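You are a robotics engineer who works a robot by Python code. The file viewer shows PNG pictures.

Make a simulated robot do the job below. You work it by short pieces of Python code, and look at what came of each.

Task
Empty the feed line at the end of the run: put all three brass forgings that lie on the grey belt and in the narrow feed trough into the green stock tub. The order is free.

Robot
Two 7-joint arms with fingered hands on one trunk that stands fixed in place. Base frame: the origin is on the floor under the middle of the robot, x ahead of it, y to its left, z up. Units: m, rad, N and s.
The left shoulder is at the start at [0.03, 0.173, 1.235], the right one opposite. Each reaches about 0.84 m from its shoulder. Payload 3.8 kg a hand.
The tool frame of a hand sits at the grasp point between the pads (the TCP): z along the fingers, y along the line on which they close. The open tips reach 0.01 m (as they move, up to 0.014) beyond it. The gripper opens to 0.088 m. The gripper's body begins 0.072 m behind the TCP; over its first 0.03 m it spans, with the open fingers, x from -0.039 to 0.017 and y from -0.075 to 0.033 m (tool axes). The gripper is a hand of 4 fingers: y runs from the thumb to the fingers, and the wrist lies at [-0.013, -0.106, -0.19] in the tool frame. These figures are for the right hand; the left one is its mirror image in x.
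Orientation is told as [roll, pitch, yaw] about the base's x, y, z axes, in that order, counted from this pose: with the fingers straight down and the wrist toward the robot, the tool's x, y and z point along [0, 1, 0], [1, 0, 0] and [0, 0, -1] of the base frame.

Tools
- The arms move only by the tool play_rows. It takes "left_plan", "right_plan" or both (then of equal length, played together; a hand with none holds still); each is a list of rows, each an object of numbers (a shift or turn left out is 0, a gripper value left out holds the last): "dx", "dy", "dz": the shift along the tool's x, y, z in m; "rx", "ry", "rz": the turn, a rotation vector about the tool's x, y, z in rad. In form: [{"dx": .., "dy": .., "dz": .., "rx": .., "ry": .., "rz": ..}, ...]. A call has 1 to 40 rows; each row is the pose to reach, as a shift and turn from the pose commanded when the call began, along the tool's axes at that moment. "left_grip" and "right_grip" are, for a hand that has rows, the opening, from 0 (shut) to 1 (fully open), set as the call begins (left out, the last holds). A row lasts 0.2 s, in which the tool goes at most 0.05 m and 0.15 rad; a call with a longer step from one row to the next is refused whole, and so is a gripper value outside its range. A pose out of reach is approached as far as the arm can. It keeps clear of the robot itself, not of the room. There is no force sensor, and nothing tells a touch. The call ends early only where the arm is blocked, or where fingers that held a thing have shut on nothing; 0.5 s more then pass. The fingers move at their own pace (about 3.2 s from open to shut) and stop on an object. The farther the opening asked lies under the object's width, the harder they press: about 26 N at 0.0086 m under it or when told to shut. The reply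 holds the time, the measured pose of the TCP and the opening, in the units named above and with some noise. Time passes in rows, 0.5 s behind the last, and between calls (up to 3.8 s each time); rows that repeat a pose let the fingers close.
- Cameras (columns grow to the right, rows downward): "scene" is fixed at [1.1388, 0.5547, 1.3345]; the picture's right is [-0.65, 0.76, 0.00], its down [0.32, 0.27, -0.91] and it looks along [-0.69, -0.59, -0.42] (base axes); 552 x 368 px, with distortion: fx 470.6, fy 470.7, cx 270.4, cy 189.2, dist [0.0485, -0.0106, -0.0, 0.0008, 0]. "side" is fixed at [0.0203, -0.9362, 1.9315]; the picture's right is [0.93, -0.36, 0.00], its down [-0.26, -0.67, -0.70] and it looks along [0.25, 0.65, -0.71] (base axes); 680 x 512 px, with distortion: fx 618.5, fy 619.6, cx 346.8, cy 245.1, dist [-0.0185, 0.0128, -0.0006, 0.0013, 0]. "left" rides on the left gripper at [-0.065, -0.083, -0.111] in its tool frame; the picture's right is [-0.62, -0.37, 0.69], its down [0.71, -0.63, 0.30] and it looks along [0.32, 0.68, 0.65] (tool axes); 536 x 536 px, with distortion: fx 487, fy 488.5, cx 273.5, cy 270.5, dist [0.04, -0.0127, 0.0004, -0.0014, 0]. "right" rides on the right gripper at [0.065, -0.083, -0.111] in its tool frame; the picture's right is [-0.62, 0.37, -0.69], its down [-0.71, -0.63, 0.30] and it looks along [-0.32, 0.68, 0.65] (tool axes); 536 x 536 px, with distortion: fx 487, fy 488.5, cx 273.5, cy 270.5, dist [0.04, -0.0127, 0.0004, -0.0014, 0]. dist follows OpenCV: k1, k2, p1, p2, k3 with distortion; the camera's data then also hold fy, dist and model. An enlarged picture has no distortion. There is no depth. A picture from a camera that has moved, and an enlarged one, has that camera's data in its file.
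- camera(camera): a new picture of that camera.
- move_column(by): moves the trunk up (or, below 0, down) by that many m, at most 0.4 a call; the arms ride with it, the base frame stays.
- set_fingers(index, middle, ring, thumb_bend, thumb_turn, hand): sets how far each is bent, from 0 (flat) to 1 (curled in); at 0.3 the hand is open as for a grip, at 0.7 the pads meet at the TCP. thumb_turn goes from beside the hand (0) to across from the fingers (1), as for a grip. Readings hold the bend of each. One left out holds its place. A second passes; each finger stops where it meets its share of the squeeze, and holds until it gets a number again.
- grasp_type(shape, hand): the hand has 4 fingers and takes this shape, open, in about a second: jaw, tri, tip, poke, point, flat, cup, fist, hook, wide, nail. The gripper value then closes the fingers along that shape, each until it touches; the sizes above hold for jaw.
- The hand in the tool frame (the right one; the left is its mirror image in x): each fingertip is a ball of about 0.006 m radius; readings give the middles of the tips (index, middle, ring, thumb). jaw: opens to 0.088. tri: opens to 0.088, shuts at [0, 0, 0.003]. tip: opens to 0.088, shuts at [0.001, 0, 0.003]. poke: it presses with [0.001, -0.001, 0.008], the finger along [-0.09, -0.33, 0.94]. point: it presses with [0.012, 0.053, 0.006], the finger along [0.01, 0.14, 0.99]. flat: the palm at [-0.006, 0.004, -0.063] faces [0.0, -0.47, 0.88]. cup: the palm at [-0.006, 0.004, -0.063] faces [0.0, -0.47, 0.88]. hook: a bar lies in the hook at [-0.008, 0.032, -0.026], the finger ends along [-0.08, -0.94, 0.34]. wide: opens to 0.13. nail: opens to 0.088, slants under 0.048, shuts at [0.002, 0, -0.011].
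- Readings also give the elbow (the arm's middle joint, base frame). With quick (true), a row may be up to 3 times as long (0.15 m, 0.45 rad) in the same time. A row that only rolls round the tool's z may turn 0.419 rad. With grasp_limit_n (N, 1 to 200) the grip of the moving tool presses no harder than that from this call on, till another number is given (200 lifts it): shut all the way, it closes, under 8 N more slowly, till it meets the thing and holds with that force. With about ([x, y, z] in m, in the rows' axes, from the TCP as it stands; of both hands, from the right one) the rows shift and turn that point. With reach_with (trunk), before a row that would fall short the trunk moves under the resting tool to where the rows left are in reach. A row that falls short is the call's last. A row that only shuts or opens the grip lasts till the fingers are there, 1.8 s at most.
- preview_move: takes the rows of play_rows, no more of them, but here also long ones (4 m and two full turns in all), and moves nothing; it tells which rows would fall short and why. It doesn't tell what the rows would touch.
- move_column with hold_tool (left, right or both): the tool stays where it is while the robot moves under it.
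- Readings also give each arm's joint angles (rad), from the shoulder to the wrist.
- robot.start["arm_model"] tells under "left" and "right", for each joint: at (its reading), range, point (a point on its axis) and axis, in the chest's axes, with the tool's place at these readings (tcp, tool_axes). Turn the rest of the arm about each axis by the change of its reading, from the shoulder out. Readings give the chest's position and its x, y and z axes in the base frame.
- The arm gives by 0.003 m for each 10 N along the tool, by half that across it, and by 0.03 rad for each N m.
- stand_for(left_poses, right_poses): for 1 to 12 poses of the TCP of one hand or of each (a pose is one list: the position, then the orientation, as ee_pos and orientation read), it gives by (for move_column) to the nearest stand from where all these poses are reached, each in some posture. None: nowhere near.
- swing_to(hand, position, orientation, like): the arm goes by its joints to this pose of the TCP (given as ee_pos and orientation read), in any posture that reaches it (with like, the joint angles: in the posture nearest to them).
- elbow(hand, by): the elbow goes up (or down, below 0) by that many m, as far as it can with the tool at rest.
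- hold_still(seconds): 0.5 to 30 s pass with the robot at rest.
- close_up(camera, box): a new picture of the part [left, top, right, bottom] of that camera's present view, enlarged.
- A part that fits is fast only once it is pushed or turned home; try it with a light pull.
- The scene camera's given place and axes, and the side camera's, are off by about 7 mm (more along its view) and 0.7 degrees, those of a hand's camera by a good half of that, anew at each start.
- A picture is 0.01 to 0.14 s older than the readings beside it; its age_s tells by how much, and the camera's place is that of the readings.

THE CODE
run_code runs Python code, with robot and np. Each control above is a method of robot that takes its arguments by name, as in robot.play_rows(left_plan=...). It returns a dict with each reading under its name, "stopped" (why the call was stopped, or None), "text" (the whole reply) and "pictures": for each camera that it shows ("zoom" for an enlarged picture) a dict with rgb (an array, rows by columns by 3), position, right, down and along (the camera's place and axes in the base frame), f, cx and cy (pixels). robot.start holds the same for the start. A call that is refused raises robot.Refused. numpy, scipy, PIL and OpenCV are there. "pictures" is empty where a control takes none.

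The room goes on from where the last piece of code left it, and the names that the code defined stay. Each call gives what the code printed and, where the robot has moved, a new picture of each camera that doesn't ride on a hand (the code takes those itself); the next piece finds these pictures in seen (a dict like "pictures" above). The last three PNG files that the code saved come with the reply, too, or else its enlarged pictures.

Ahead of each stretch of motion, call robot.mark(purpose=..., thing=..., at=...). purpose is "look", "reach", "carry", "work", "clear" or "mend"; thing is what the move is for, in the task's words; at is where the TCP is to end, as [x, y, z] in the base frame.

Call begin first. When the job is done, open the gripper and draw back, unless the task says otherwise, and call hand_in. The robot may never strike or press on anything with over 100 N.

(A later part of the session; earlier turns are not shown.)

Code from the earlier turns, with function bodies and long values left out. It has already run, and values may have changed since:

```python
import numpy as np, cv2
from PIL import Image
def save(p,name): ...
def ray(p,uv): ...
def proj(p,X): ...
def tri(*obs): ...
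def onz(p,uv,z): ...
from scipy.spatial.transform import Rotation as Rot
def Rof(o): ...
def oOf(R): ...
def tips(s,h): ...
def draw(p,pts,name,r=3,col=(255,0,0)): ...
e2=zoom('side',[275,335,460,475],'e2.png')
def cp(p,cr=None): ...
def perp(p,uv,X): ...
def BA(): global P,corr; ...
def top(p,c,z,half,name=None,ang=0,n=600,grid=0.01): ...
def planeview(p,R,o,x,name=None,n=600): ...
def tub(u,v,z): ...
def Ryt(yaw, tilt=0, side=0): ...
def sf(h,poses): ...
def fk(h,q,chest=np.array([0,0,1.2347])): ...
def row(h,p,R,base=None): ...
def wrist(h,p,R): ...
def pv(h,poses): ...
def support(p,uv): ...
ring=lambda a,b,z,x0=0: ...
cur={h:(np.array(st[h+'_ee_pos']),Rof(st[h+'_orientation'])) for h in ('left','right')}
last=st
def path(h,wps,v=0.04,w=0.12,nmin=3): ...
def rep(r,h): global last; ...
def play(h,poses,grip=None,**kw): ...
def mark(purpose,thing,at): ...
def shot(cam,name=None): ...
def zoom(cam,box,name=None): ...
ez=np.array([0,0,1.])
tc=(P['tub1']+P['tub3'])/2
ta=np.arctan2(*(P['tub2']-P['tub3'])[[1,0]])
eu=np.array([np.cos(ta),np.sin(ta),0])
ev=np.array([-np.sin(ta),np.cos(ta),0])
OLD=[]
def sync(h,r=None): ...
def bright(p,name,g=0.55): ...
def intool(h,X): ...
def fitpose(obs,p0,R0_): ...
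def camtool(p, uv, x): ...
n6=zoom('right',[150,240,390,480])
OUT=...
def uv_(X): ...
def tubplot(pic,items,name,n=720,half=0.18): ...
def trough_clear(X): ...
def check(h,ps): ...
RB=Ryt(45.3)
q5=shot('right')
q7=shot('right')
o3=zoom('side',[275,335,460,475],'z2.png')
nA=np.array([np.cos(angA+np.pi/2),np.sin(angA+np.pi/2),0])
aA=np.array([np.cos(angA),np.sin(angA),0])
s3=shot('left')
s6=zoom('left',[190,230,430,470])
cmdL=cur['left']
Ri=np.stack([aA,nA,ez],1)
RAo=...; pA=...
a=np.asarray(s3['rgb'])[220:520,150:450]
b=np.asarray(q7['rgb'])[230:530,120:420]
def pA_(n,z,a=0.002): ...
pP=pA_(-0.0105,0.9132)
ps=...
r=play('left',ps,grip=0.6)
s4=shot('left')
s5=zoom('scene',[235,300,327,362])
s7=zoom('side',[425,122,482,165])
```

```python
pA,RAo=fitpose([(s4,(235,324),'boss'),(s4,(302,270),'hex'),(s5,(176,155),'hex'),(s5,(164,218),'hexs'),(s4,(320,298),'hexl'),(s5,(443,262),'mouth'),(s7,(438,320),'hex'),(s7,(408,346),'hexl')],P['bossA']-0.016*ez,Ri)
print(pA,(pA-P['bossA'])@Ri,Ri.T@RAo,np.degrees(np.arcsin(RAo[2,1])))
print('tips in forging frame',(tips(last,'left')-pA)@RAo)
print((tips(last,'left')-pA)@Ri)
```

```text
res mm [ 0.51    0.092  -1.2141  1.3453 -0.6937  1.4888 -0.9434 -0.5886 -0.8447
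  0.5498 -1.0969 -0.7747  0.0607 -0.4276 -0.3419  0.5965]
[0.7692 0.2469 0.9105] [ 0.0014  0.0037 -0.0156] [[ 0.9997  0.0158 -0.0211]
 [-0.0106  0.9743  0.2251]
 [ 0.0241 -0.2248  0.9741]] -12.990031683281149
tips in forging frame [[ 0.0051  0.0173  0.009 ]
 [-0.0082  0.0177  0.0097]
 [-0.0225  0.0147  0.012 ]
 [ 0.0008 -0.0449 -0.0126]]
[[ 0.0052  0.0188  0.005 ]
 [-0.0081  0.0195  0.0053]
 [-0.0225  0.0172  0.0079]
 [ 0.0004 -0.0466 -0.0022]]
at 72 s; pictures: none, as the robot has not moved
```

```python
gA=pA_(-0.001,0.9095);RA=Ryt(23,10.5)
mark('mend','brass forging on the grey belt',gA)
r=play('left',[(pA_(-0.0095,0.911),Ryt(23,6)),(pA_(-0.009,0.9092),Ryt(23,6))])
print(tips(r,'left'))
ps=[(pA_(-0.009+0.008*(i+1)/7,0.9092+0.0003*(i+1)/7),Ryt(23,6+4.5*(i+1)/7)) for i in range(7)]
r=play('left',ps,grip=0.2,grasp_limit_n=15)
s4=shot('left');bright(s4,'l1.png',.7);s5=zoom('scene',[235,300,327,362]);bright(s5,'z2.png',.7);s7=zoom('side',[425,122,482,165]);bright(s7,'m2.png',.8)
print(tips(r,'left'))
```

```text
t 72.6 stopped None pos [0.7579, 0.2421, 0.9134] err [0.0002 0.0007 0.0042] rot err [ 0.0036 -0.0009  0.0039] open 0.0557
  tips [[-0.0055, 0.0332, 0.0033], [0.0085, 0.0334, 0.0031], [0.0227, 0.0331, 0.0], [-0.0006, -0.0347, 0.0025]] bend [0.45, 0.45, 0.46, 0.46, 0.99]
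  q [-0.014, 1.278, -0.234, 0.672, -0.686, 0.541, 0.784] elbow [0.348, 0.1982, 1.1701] chest [0.0001, 0.0005, 1.1134]
[[0.7907 0.2502 0.9136]
 [0.7854 0.2631 0.9139]
 [0.7792 0.2759 0.917 ]
 [0.7267 0.2281 0.9072]]
t 74.4 stopped None pos [0.7655, 0.2452, 0.9095] err [0.0005 0.0007 0.    ] rot err [-0.0015 -0.0015  0.0022] open 0.0289
  tips [[-0.0053, 0.0242, 0.0046], [0.009, 0.0243, 0.0031], [0.0227, 0.0248, -0.0006], [-0.0021, -0.0098, 0.0009]] bend [0.53, 0.53, 0.53, 0.63, 1.0]
  q [-0.051, 1.274, -0.337, 0.74, -0.731, 0.426, 0.911] elbow [0.3473, 0.1909, 1.1747] chest [-0.0001, 0.0003, 1.1134]
[[0.7902 0.25   0.9094]
 [0.7845 0.2631 0.9109]
 [0.7789 0.2756 0.9146]
 [0.7576 0.2395 0.9068]]
at 74 s; pictures: scene, side, l1.png, z2.png, m2.png
```

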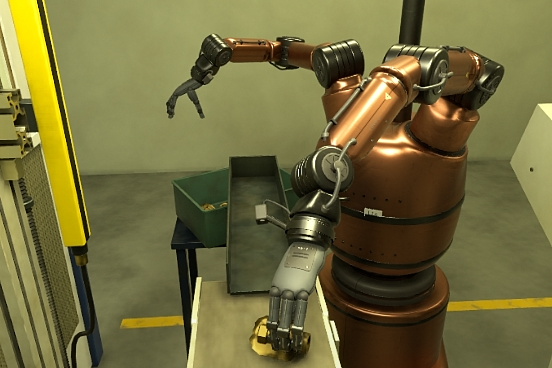

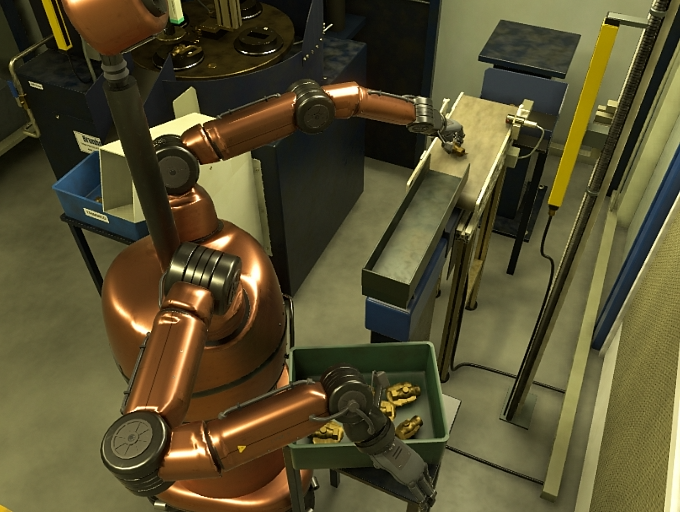

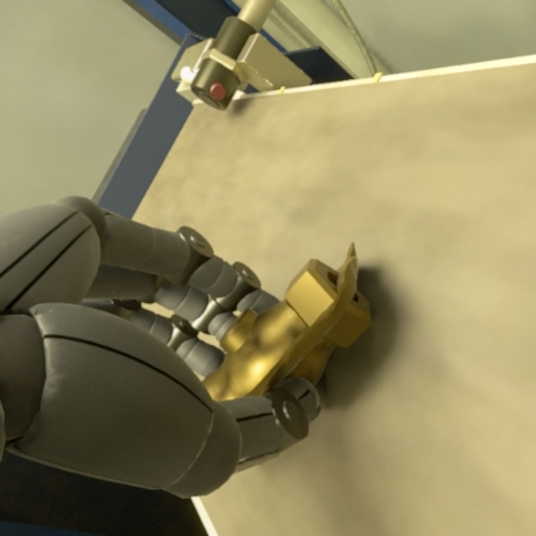

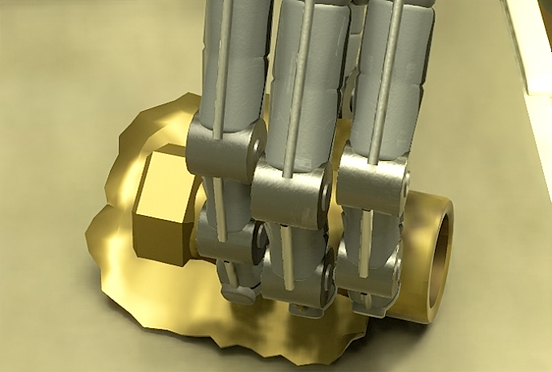

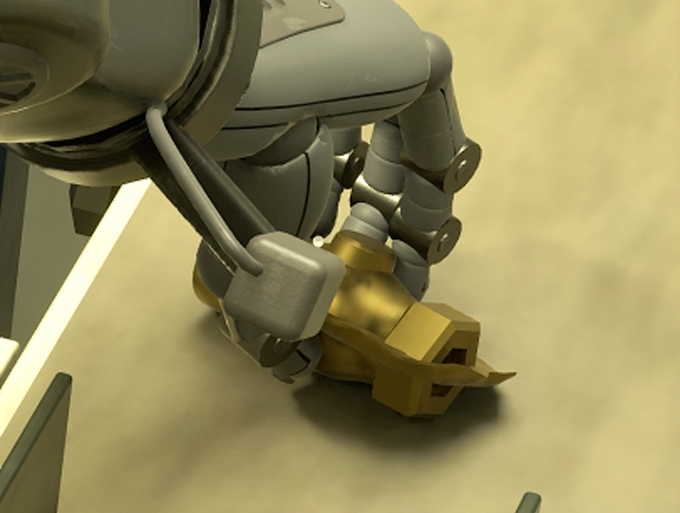

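```python
placeA=tub(-0.052,0.0,0.74)
mark('carry','brass forging from the grey belt to the green stock tub',placeA)
r=play('left',path('left',[(gA+0.035*ez-0.003*nA,RA)],v=0.012))
s8=shot('left');bright(s8,'l1.png',.7);s9=zoom('scene',[235,285,327,347]);bright(s9,'z2.png',.7);s10=zoom('side',[425,115,482,158]);bright(s10,'m2.png',.8)
```

```text
t 75.9 stopped None pos [0.7625, 0.2433, 0.9468] err [ 0.0002 -0.      0.0023] rot err [-0.0023  0.0004  0.0022] open 0.0287
  tips [[-0.0049, 0.0242, 0.0025], [0.009, 0.0243, 0.0031], [0.0226, 0.0237, 0.0], [-0.0021, -0.0098, 0.0009]] bend [0.53, 0.54, 0.54, 0.62, 1.0]
  q [-0.073, 1.199, -0.319, 0.78, -0.721, 0.463, 0.876] elbow [0.342, 0.1902, 1.197] chest [0.0004, 0.0005, 1.1134]
at 76 s; pictures: scene, side, l1.png, z2.png, m2.png
```

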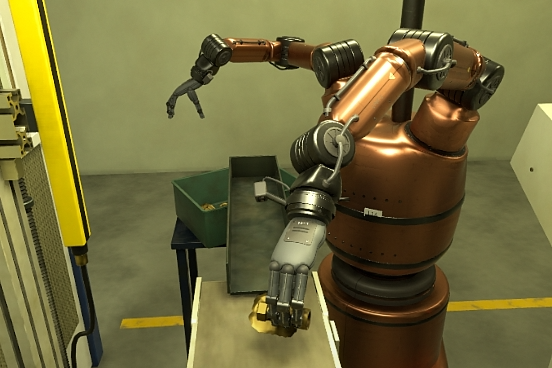

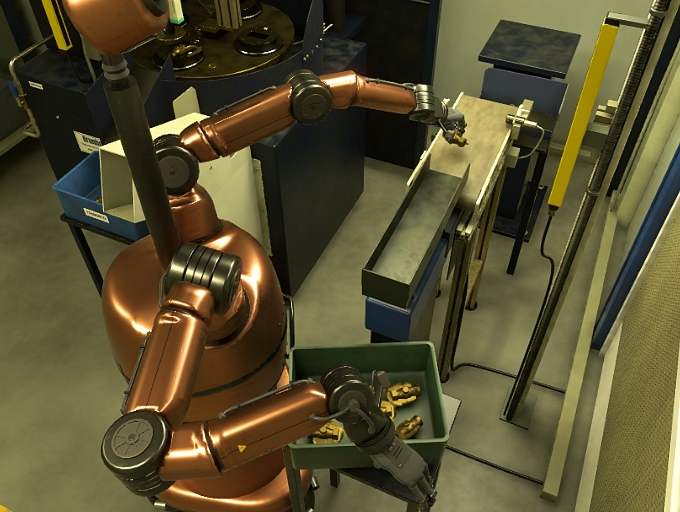

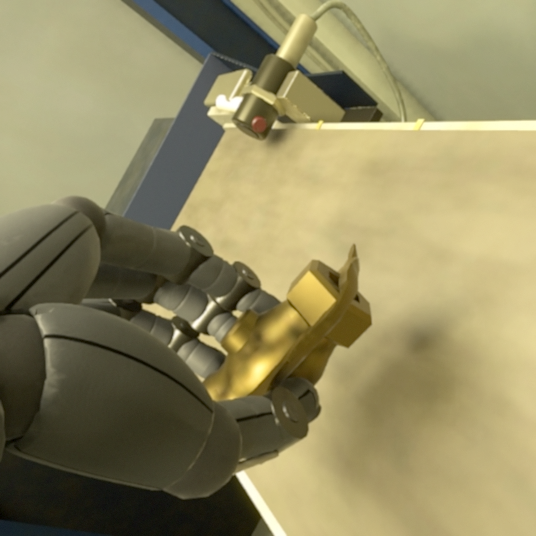

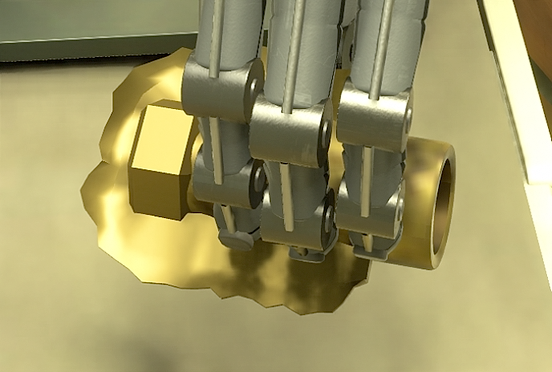

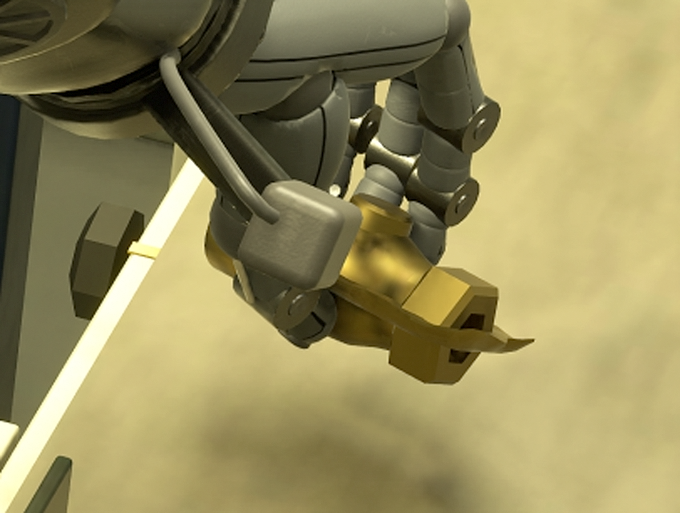

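```python
sync('left')
pA,RAo=fitpose([(s8,(301,272),'hex'),(s9,(155,194),'hexs'),(s9,(165,139),'hex'),(s8,(313,298),'hexl'),(s9,(443,206),'mouth'),(s10,(470,278),'hex'),(s10,(436,293),'hexl')],pA+0.035*ez,RAo)
inA=(intool('left',pA)[0],cur['left'][1].T@RAo);print(inA)
from scipy.spatial import cKDTree
from matplotlib.path import Path as MP
```

```text
res mm [ 0.0962  1.0031  0.1459 -0.0657 -0.6131  0.042  -0.4337  0.0382 -0.2893
 -0.0243  0.0411 -0.5872  0.3486  0.4322]
(array([0.0013, 0.0092, 0.0014]), array([[-0.9972,  0.0059, -0.075 ],
       [-0.0432,  0.7711,  0.6352],
       [ 0.0616,  0.6367, -0.7687]]))
Traceback (most recent call last):
  File "code48", line 6, in <module>
    from matplotlib.path import Path as MP
ModuleNotFoundError: No module named 'matplotlib'
at 76 s; pictures: none, as the robot has not moved
```

```python
from scipy.spatial import cKDTree
def cloud(step=0.002):
    Q=[]
    for x in np.arange(-0.033,0.0321,step):
        rr=np.interp(x,[-0.033,-0.018,-0.014,0,0.016,0.02,0.032],[.0135,.0135,.012,.0145,.011,.0125,.0125])
        for a in np.arange(0,2*np.pi,step/0.013): Q.append([x,rr*np.cos(a),rr*np.sin(a)])
    poly=(OUT*1e4).astype(np.float32)
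    for x in np.arange(-0.02,0.046,step):
        for y in np.arange(-0.028,0.0281,step):
            if cv2.pointPolygonTest(poly,(x*1e4,y*1e4),True)>-1 and (abs(y)>0.012 or x>0.032): Q+= [[x,y,0.0025],[x,y,-0.0015]]
    for a in np.arange(0,6.28,.4): Q.append([.007*np.cos(a),.007*np.sin(a),.016])
    return np.array(Q)
CL=cloud();CS=cloud(0.004)
bB=onz(cp(o3),(373,268),0.737)-tc;hB=onz(cp(o3),(417,273),0.733)-tc
ALL=[(u,v,a,0.718) for u,v,a in OLD]+[(bB@eu,bB@ev,np.arctan2((hB-bB)@ev,(hB-bB)@eu),0.721)];print(ALL[-1])
W=np.vstack([tub(u,v,z)+CL@Rot.from_euler('z',a+ta).as_matrix().T for u,v,a,z in ALL]);T=cKDTree(W)
held=inA[0]+CS@inA[1].T
ft=np.array([[x,y,z] for x,z in((-.005,.003),(.009,.003),(.023,0)) for y in (.024,.030)]+[[-.001,y,.003] for y in(-.01,-.02,-.03)])
res=[]
for tilt in (0,5):
  for yaw in (-85,-92,-100,-108):
    R=Ryt(yaw,tilt);H=held@R.T;F=ft@R.T
    for u in np.arange(-0.066,-0.035,0.005):
      for v in np.arange(0.0,0.026,0.004):
        z=0.752
        while True:
            p=tub(u,v,z-0.002)
            if T.query(H+p,distance_upper_bound=.003)[0].min()<0.002 or T.query(F+p)[0].min()<0.008 or (H+p)[:,2].min()<0.704: break
            z-=0.002
        res.append((round(z,3),tilt,yaw,round(u,3),round(v,3),round(z+H[:,2].min()-0.704,4)))
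res.sort()
for yaw in (-85,-92,-100,-108): print([tuple(float(a) for a in x) for x in res if x[2]==yaw][:5])
```

```text
(np.float64(0.026271908256593188), np.float64(-6.458960924968942e-05), np.float64(-0.08581978044386679), 0.721)
[(0.742, 0.0, -85.0, -0.056, 0.02, 0.0161), (0.742, 0.0, -85.0, -0.051, 0.02, 0.0161), (0.742, 0.0, -85.0, -0.046, 0.02, 0.0161), (0.742, 0.0, -85.0, -0.046, 0.024, 0.0161), (0.742, 5.0, -85.0, -0.066, 0.008, 0.0187)]
[(0.742, 0.0, -92.0, -0.066, 0.02, 0.0161), (0.742, 0.0, -92.0, -0.066, 0.024, 0.0161), (0.742, 0.0, -92.0, -0.056, 0.02, 0.0161), (0.742, 0.0, -92.0, -0.051, 0.02, 0.0161), (0.742, 0.0, -92.0, -0.046, 0.024, 0.0161)]
[(0.74, 0.0, -100.0, -0.046, 0.02, 0.0141), (0.74, 0.0, -100.0, -0.046, 0.024, 0.0141), (0.742, 0.0, -100.0, -0.061, 0.02, 0.0161), (0.742, 0.0, -100.0, -0.056, 0.02, 0.0161), (0.742, 0.0, -100.0, -0.051, 0.016, 0.0161)]
[(0.734, 0.0, -108.0, -0.046, 0.016, 0.0081), (0.736, 0.0, -108.0, -0.046, 0.02, 0.0101), (0.736, 5.0, -108.0, -0.046, 0.02, 0.0127), (0.736, 5.0, -108.0, -0.046, 0.024, 0.0127), (0.738, 0.0, -108.0, -0.046, 0.024, 0.0121)]
at 76 s; pictures: none, as the robot has not moved
```

```python
placeA=tub(-0.047,0.016,0.735);RpA=Ryt(-107,0)
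p0=cur['left'][0]
wps=[(p0+0.04*ez-0.012*nA,Ryt(22,10)),(np.array([0.62,0.09,1.02]),Ryt(-5,9)),(np.array([0.40,-0.16,1.015]),Ryt(-58,6)),(np.array([0.28,-0.28,0.96]),Ryt(-92,2)),(np.r_[placeA[:2],0.87],Ryt(-105,0)),(np.r_[placeA[:2],0.815],RpA)]
psA=path('left',wps,v=0.034,w=0.11);t_=pv('left',psA+[(placeA,RpA)])['text'];print(len(psA),t_);check('left',psA+[(placeA,RpA)])
def swivel_clear(p,R):
    S=np.array([0.03,0.174,1.1137]);Wp=wrist('left',p,R);d=np.linalg.norm(Wp-S);n=(Wp-S)/d
    a=(0.324**2-0.30**2+d*d)/(2*d);rr=np.sqrt(0.324**2-a*a);up=ez-n*n[2];up/=np.linalg.norm(up);fw=np.cross(up,n)
    for sw in (0,20,40,60,80,100):
        E=S+a*n+rr*(np.cos(np.radians(sw))*up+np.sin(np.radians(sw))*fw)
        print(sw,E.round(3),round(min(trough_clear(E+(Wp-E)*k) for k in np.linspace(0,1,30)),3),end=' | ')
    print()
swivel_clear(*psA[-1]);swivel_clear(placeA,RpA)
```

```text
30 every row is in reach
left fingertips at the last pose, as now bent (base frame): [[0.233, -0.306, 0.73], [0.248, -0.311, 0.73], [0.26, -0.314, 0.733], [0.247, -0.275, 0.732]]
tcp 0.036; cam 0.154; wrist 0.094; flange 0.143; 
0 [ 0.198 -0.061  1.261] 0.105 | 20 [ 0.255 -0.016  1.248] 0.105 | 40 [0.302 0.028 1.213] 0.104 | 60 [0.332 0.066 1.158] 0.096 | 80 [0.343 0.094 1.091] 0.085 | 100 [0.333 0.108 1.02 ] 0.074 | 
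0 [ 0.213 -0.081  1.194] 0.092 | 20 [ 0.265 -0.038  1.183] 0.081 | 40 [0.305 0.007 1.152] 0.068 | 60 [0.329 0.049 1.104] 0.055 | 80 [0.333 0.083 1.045] 0.052 | 100 [0.318 0.105 0.982] 0.057 |
at 76 s; pictures: scene, side
```

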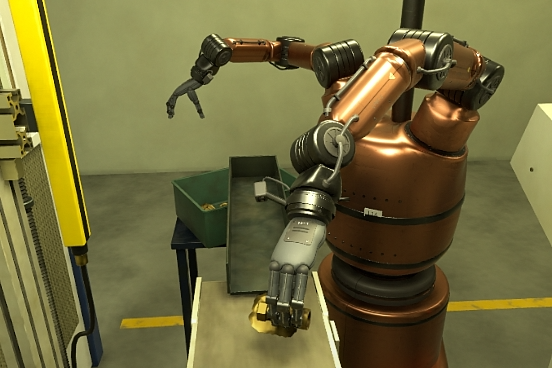

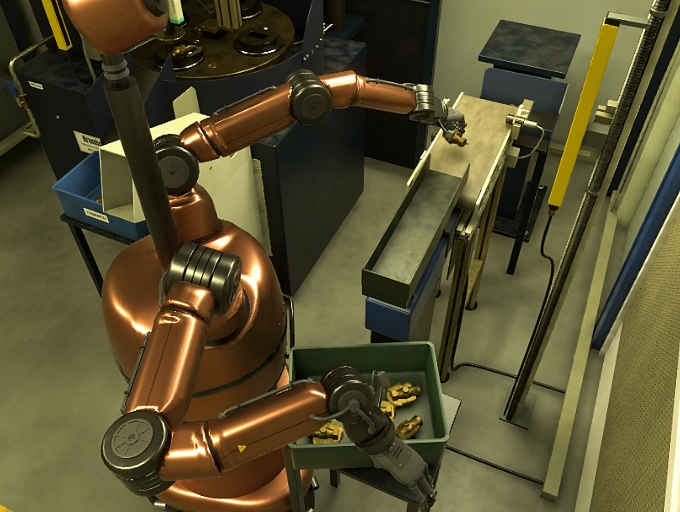

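```python
mark('carry','brass forging from the grey belt to the green stock tub',placeA)
r=play('left',psA)
u1=shot('left');bright(u1,'l1.png',.7)
u2=zoom('side',[230,200,480,420],'z2.png');u3=zoom('scene',[180,60,400,240],'z3.png')
def armclear(r):
    J=fk('left',r['left_joint angles'],np.array(r['chest position']))[2];E,Wp=J[3],J[5]
    print('elbow',E,'wrist',Wp,'forearm axis to trough',min(trough_clear(J[4]+(Wp-J[4])*k) for k in np.linspace(-.4,1,30)))
armclear(r)
```

```text
t 82.4 stopped None pos [0.2445, -0.2852, 0.8122] err [-0.0015  0.0009 -0.0028] rot err [0.0037 0.002  0.0015] open 0.0283
  tips [[-0.0049, 0.0242, 0.0025], [0.0086, 0.024, 0.0034], [0.0226, 0.0237, 0.0], [-0.0021, -0.0098, 0.0009]] bend [0.53, 0.54, 0.54, 0.62, 1.0]
  q [-0.387, 1.412, 0.569, 1.728, -1.314, 0.246, -0.024] elbow [0.3221, 0.0504, 1.1868] chest [0.0002, 0.0002, 1.1152]
elbow [0.3218 0.0498 1.1836] wrist [ 0.2874 -0.1868  1.0028] forearm axis to trough 0.09816236902737831
at 82 s; pictures: scene, side, l1.png, z2.png, z3.png
```

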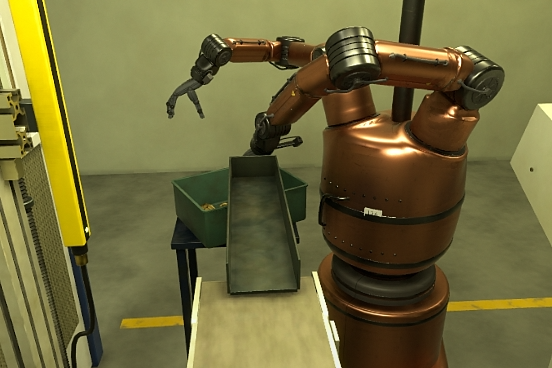

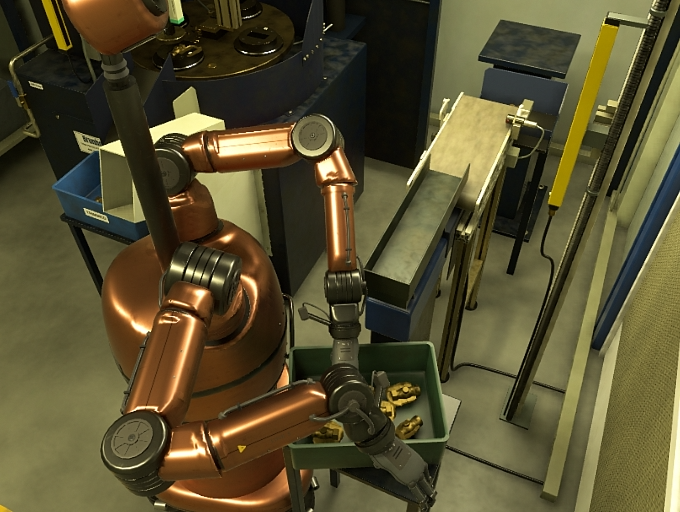

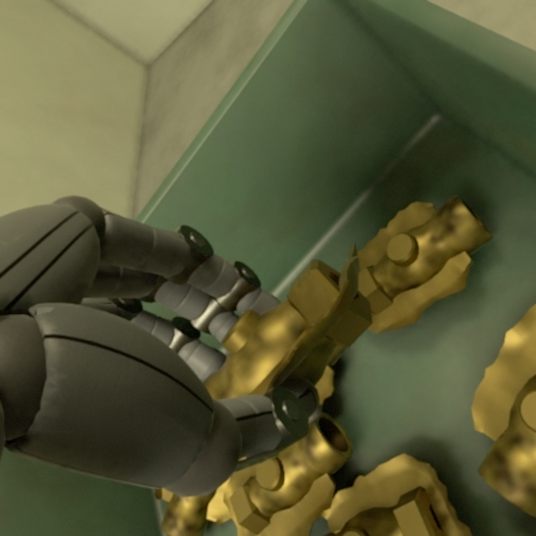

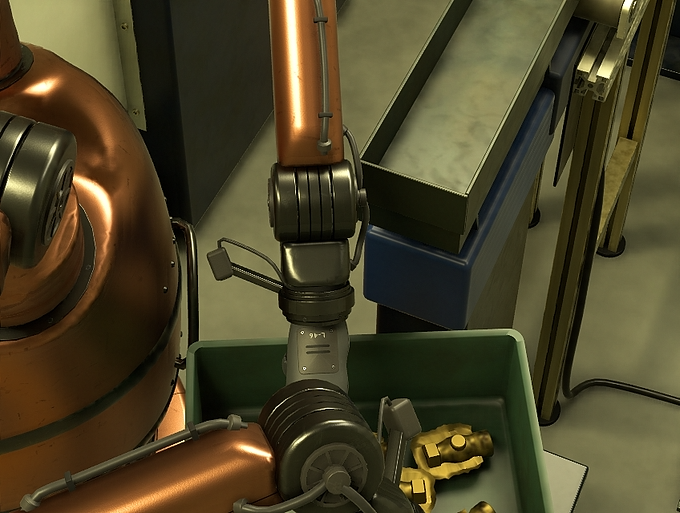

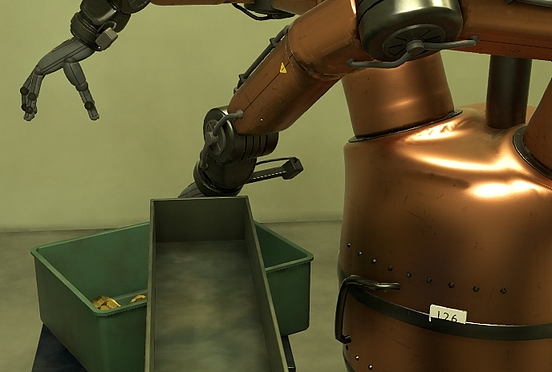

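```python
print(uv_([onz(cp(u1),(401,247),0.734),onz(cp(u1),(268,473),0.737),onz(cp(u1),(334,435),0.720),onz(cp(u1),(411,522),0.729)]))
print(tri((cp(u1),(268,473)),(cp(o3),(373,268))),tri((cp(u1),(401,247)),(cp(o3),(178,345))))
sync('left')
draw(cp(u1),(held@RpA.T+placeA)[::3],'t2.png',r=1)
tubplot(o3,[('left',placeA,RpA,inA,0.046)],'t1.png');
tubplot(e2,[('left',placeA,RpA,inA,0.046)],'t3.png');
```

```text
[[-0.09   -0.0416]
 [ 0.0297 -0.0002]
 [-0.0033 -0.0006]
 [-0.0216  0.0514]]
(array([ 0.3117, -0.3241,  0.7383]), [0.0013, 0.0013]) (array([ 0.1872, -0.3282,  0.7333]), [0.0, 0.0])
at 82 s; pictures: t2.png, t1.png, t3.png
```

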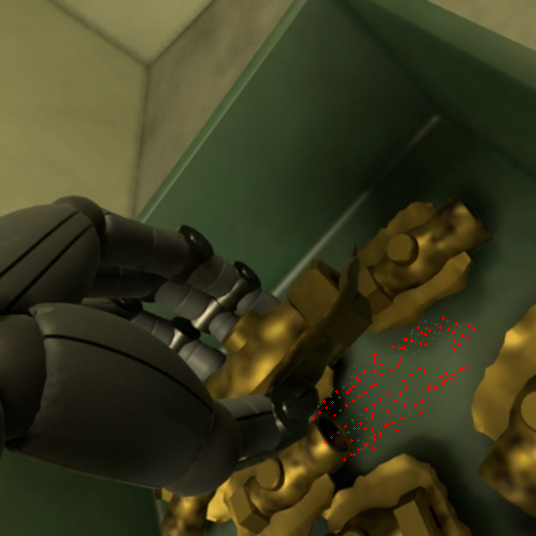

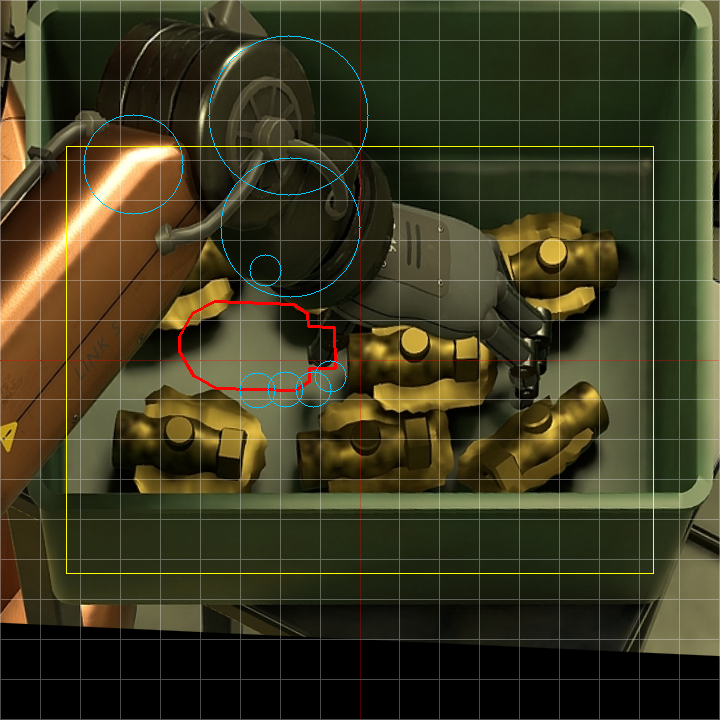

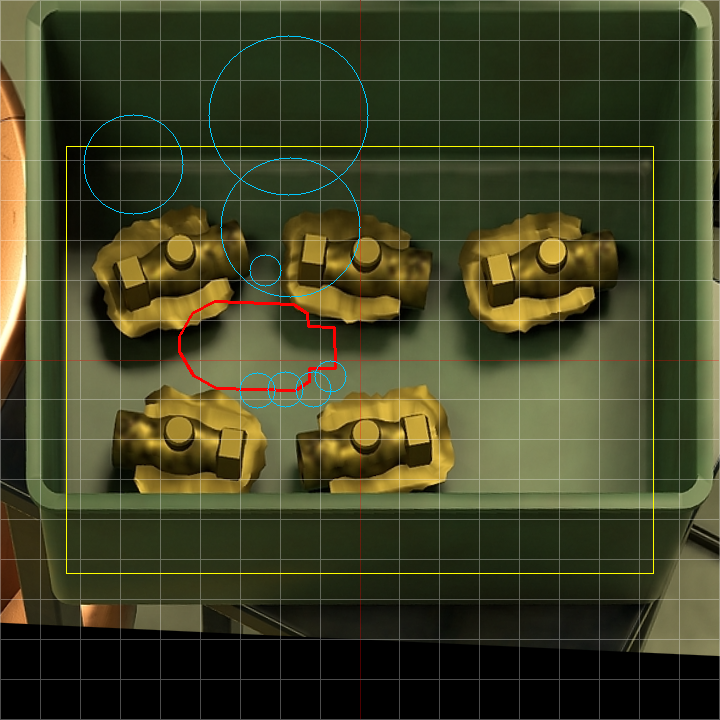

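```python
placeA=tub(-0.047,0.0172,0.731)
mark('carry','brass forging from the grey belt to the green stock tub',placeA)
r=play('left',path('left',[(placeA,RpA)],v=0.014));armclear(r)
u4=shot('left');bright(u4,'l0.png',.7)
if not r['stopped'] and np.linalg.norm(np.array(r['left_ee_pos'])-placeA)<0.005:
    mark('clear','brass forging in the green stock tub',np.r_[placeA[:2],0.85])
    r=play('left',[cur['left']],grip=0.55)
u5=shot('left');bright(u5,'l1.png',.7)
u2=zoom('side',[230,200,480,420],'z2.png')
```

```text
t 84.5 stopped None pos [0.2474, -0.2858, 0.7322] err [ 0.001  -0.0008  0.0012] rot err [-0.0012 -0.0038  0.0005] open 0.0276
  tips [[-0.0041, 0.0248, 0.0037], [0.0086, 0.024, 0.0034], [0.0226, 0.0237, 0.0], [-0.0021, -0.0098, 0.0009]] bend [0.53, 0.54, 0.54, 0.62, 1.0]
  q [-0.438, 1.571, 0.421, 1.593, -1.389, 0.099, 0.003] elbow [0.314, 0.0212, 1.1367] chest [0.0002, 0.0002, 1.1151]
elbow [0.3157 0.0217 1.1364] wrist [ 0.2902 -0.1869  0.9226] forearm axis to trough 0.05536906737198428
t 86.0 stopped None pos [0.2475, -0.2859, 0.7318] err [ 0.0011 -0.0009  0.0008] rot err [-0.0031 -0.0032  0.0005] open 0.0482
  tips [[-0.0044, 0.0295, 0.0027], [0.0088, 0.0306, 0.0036], [0.0234, 0.0314, 0.0003], [0.0003, -0.0311, 0.0018]] bend [0.48, 0.47, 0.47, 0.48, 1.0]
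  q [-0.436, 1.573, 0.422, 1.592, -1.389, 0.101, 0.0] elbow [0.3163, 0.0249, 1.1351] chest [0.0001, 0.0002, 1.1151]
at 86 s; pictures: scene, side, l0.png, l1.png, z2.png
```

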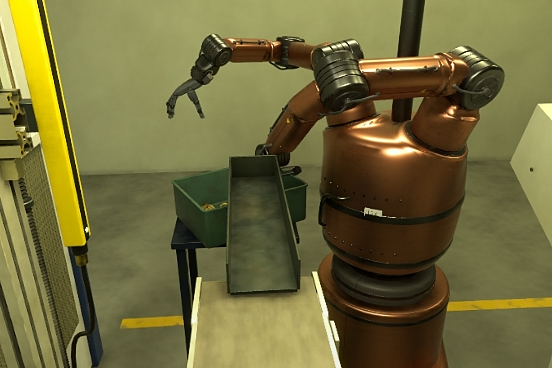

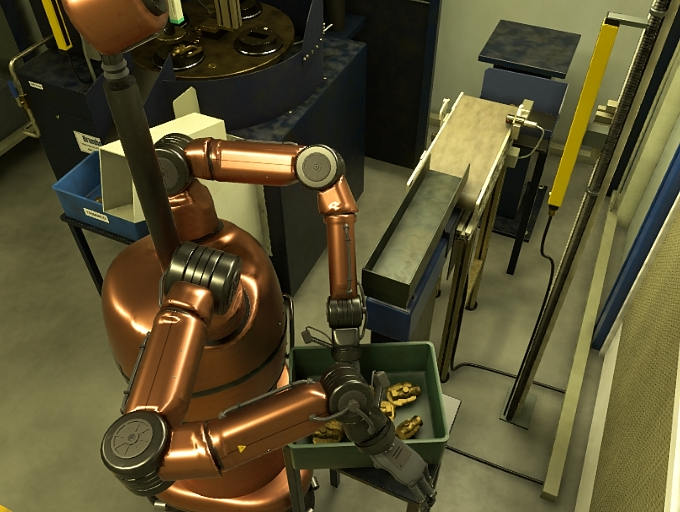

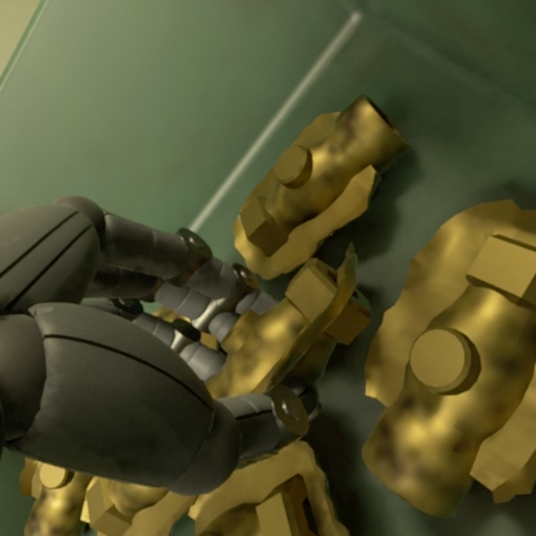

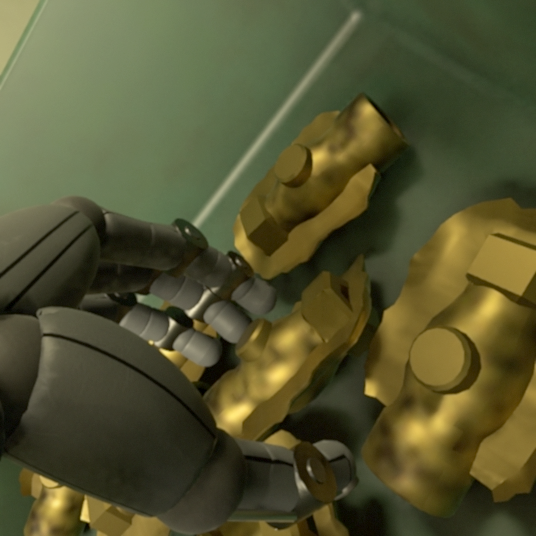

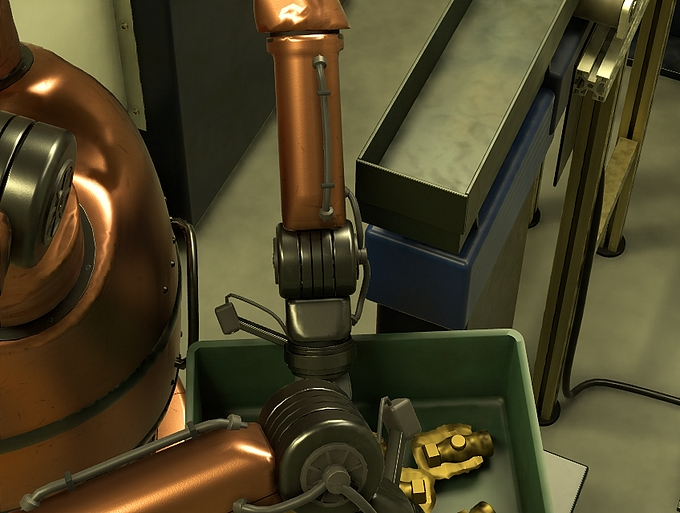

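```python
back=np.array([0.33,-0.17,1.05])
mark('clear','brass forging in the green stock tub',back)
r=play('left',path('left',[(np.r_[placeA[:2],0.84],RpA)],v=0.025))
u6=shot('left');bright(u6,'l1.png',.7)
ps=path('left',[(np.array([0.26,-0.275,0.96]),Ryt(-98)),(back,Ryt(-72))],v=0.04);t_=pv('left',ps)['text'];print(t_);check('left',ps)
if t_.startswith('every') and not r['stopped']:
    r=play('left',ps,grip=1.0,grasp_limit_n=200)
u7=shot('left');bright(u7,'l2.png',.7)
u2=zoom('side',[275,335,460,475],'z2.png')
```

```text
t 87.9 stopped None pos [0.248, -0.2841, 0.8389] err [ 0.0016  0.0009 -0.0011] rot err [-0.0031 -0.0032  0.0005] open 0.0481
  tips [[-0.0044, 0.0295, 0.0027], [0.0091, 0.0304, 0.0049], [0.0234, 0.0314, 0.0003], [0.0003, -0.0311, 0.0018]] bend [0.48, 0.48, 0.47, 0.49, 1.0]
  q [-0.358, 1.367, 0.63, 1.754, -1.286, 0.304, -0.047] elbow [0.3256, 0.0624, 1.1957] chest [0.0001, 0.0003, 1.1147]
every row is in reach
left fingertips at the last pose, as now bent (base frame): [[0.335, -0.2, 1.048], [0.348, -0.196, 1.047], [0.362, -0.192, 1.051], [0.321, -0.14, 1.049]]
tcp 0.09; cam 0.208; wrist 0.225; flange 0.181; 
t 90.4 stopped None pos [0.3298, -0.1679, 1.0493] err [-0.0002  0.0021 -0.0007] rot err [-0.0012  0.0038 -0.0034] open 0.0876
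  tips [[-0.0046, 0.0495, 0.0027], [0.0093, 0.0497, 0.0036], [0.0235, 0.0499, 0.0002], [-0.0006, -0.0504, 0.0009]] bend [0.31, 0.3, 0.3, 0.3, 0.97]
  q [-0.143, 0.661, 0.777, 2.03, -0.988, 0.447, 0.312] elbow [0.2398, 0.2001, 1.3585] chest [-0.0, 0.0003, 1.1152]
at 90 s; pictures: scene, side, l1.png, l2.png, z2.png
```

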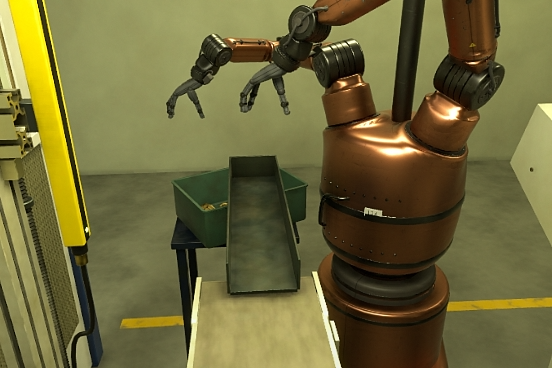

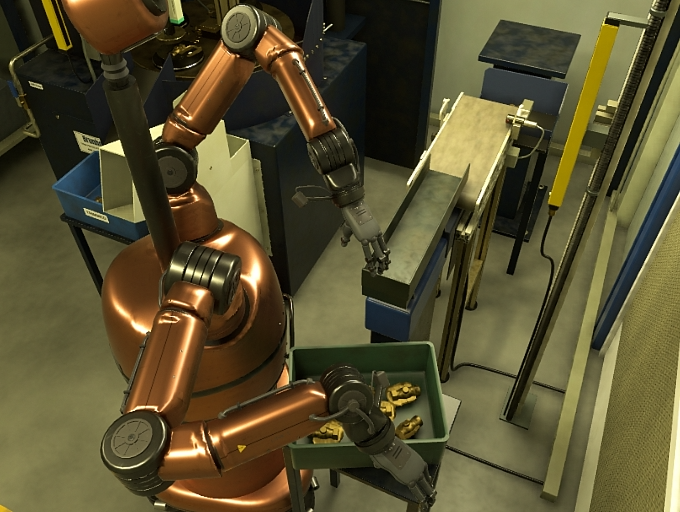

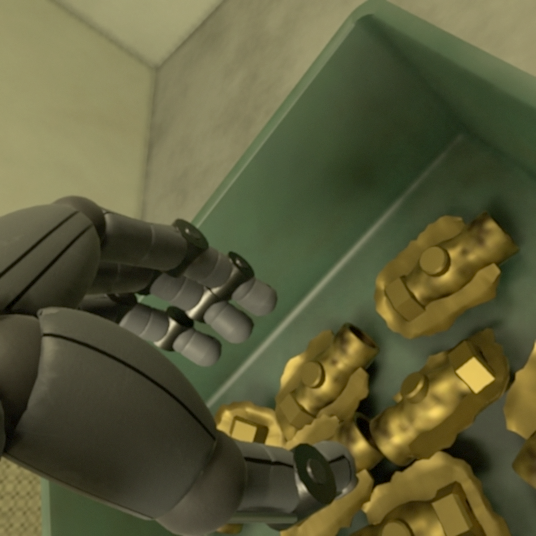

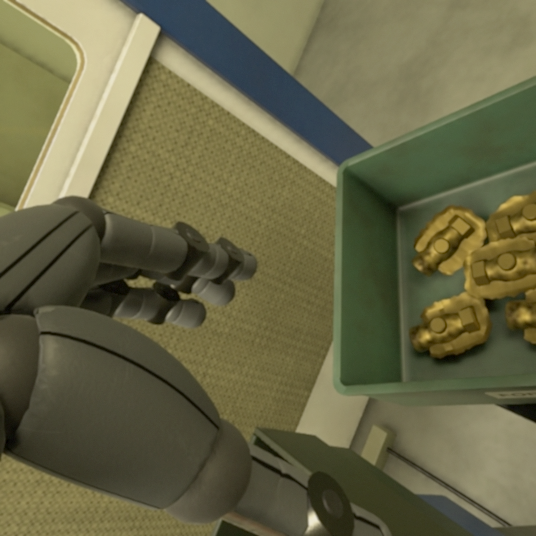

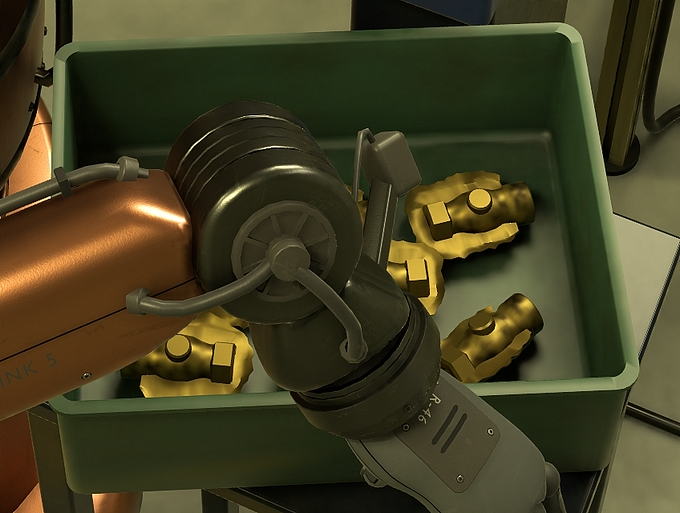

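```python
old=np.array([tub(u,v,0.7335) for u,v,a in OLD]+[tub(u+.026*np.cos(a),v+.026*np.sin(a),0.729) for u,v,a in OLD])
draw(cp(u6),old,'f1.png');draw(cp(u7),old,'f2.png');draw(cp(u5),old,'f0.png')
Image.fromarray(np.hstack([np.asarray(Image.open(f)) for f in('f0.png','f1.png','f2.png')])).save('f3.png')
zoom('side',[340,70,560,320],'f4.png');zoom('scene',[150,130,390,368],'f5.png');
```

```text
at 90 s; pictures: f3.png, f4.png, f5.png
```

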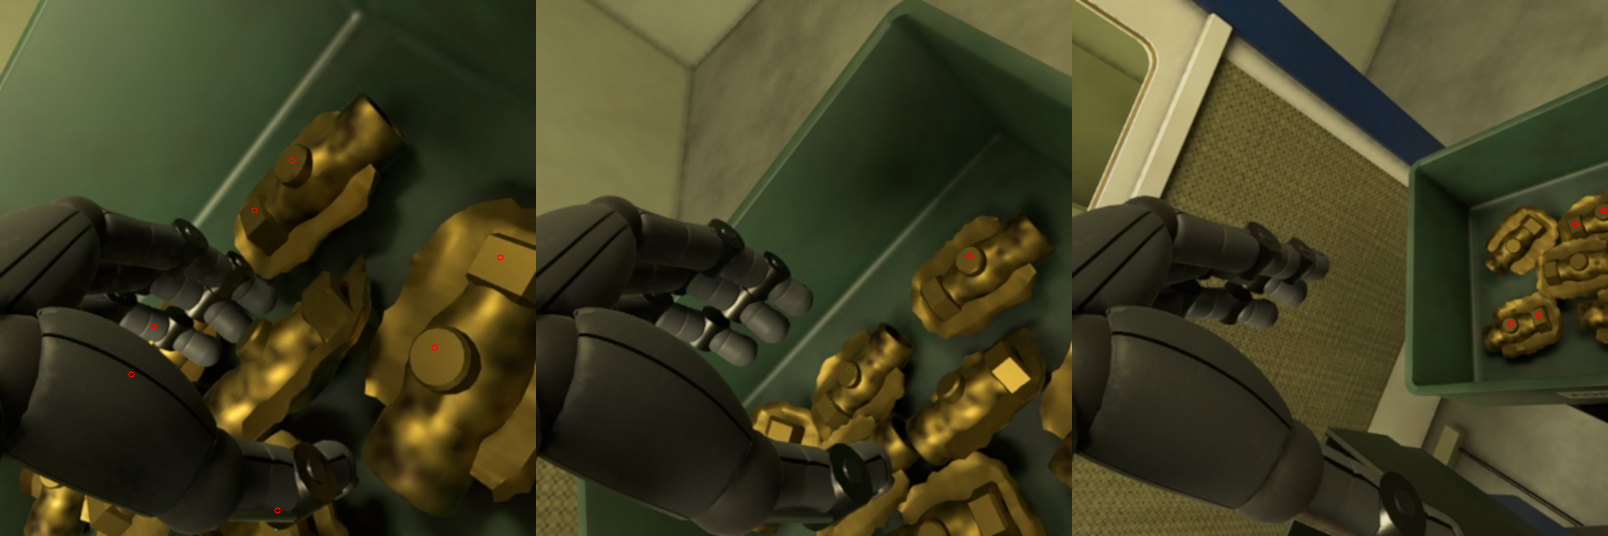

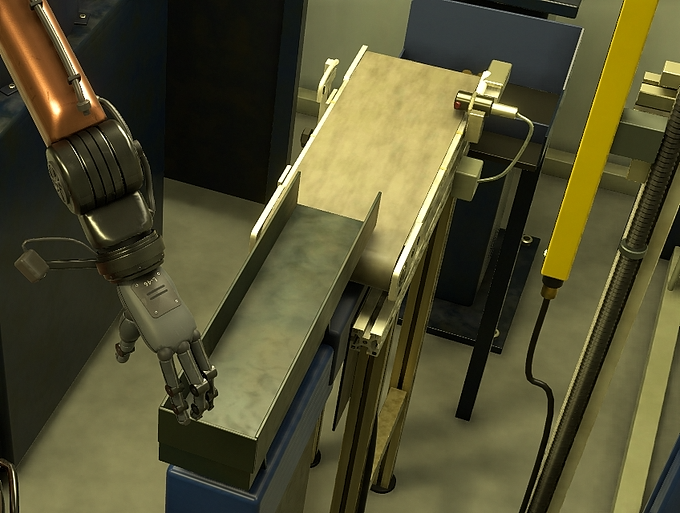

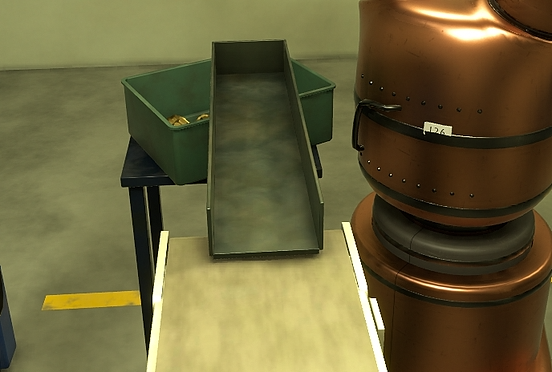

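Request:
hand_in()

```text
Handed in.
```

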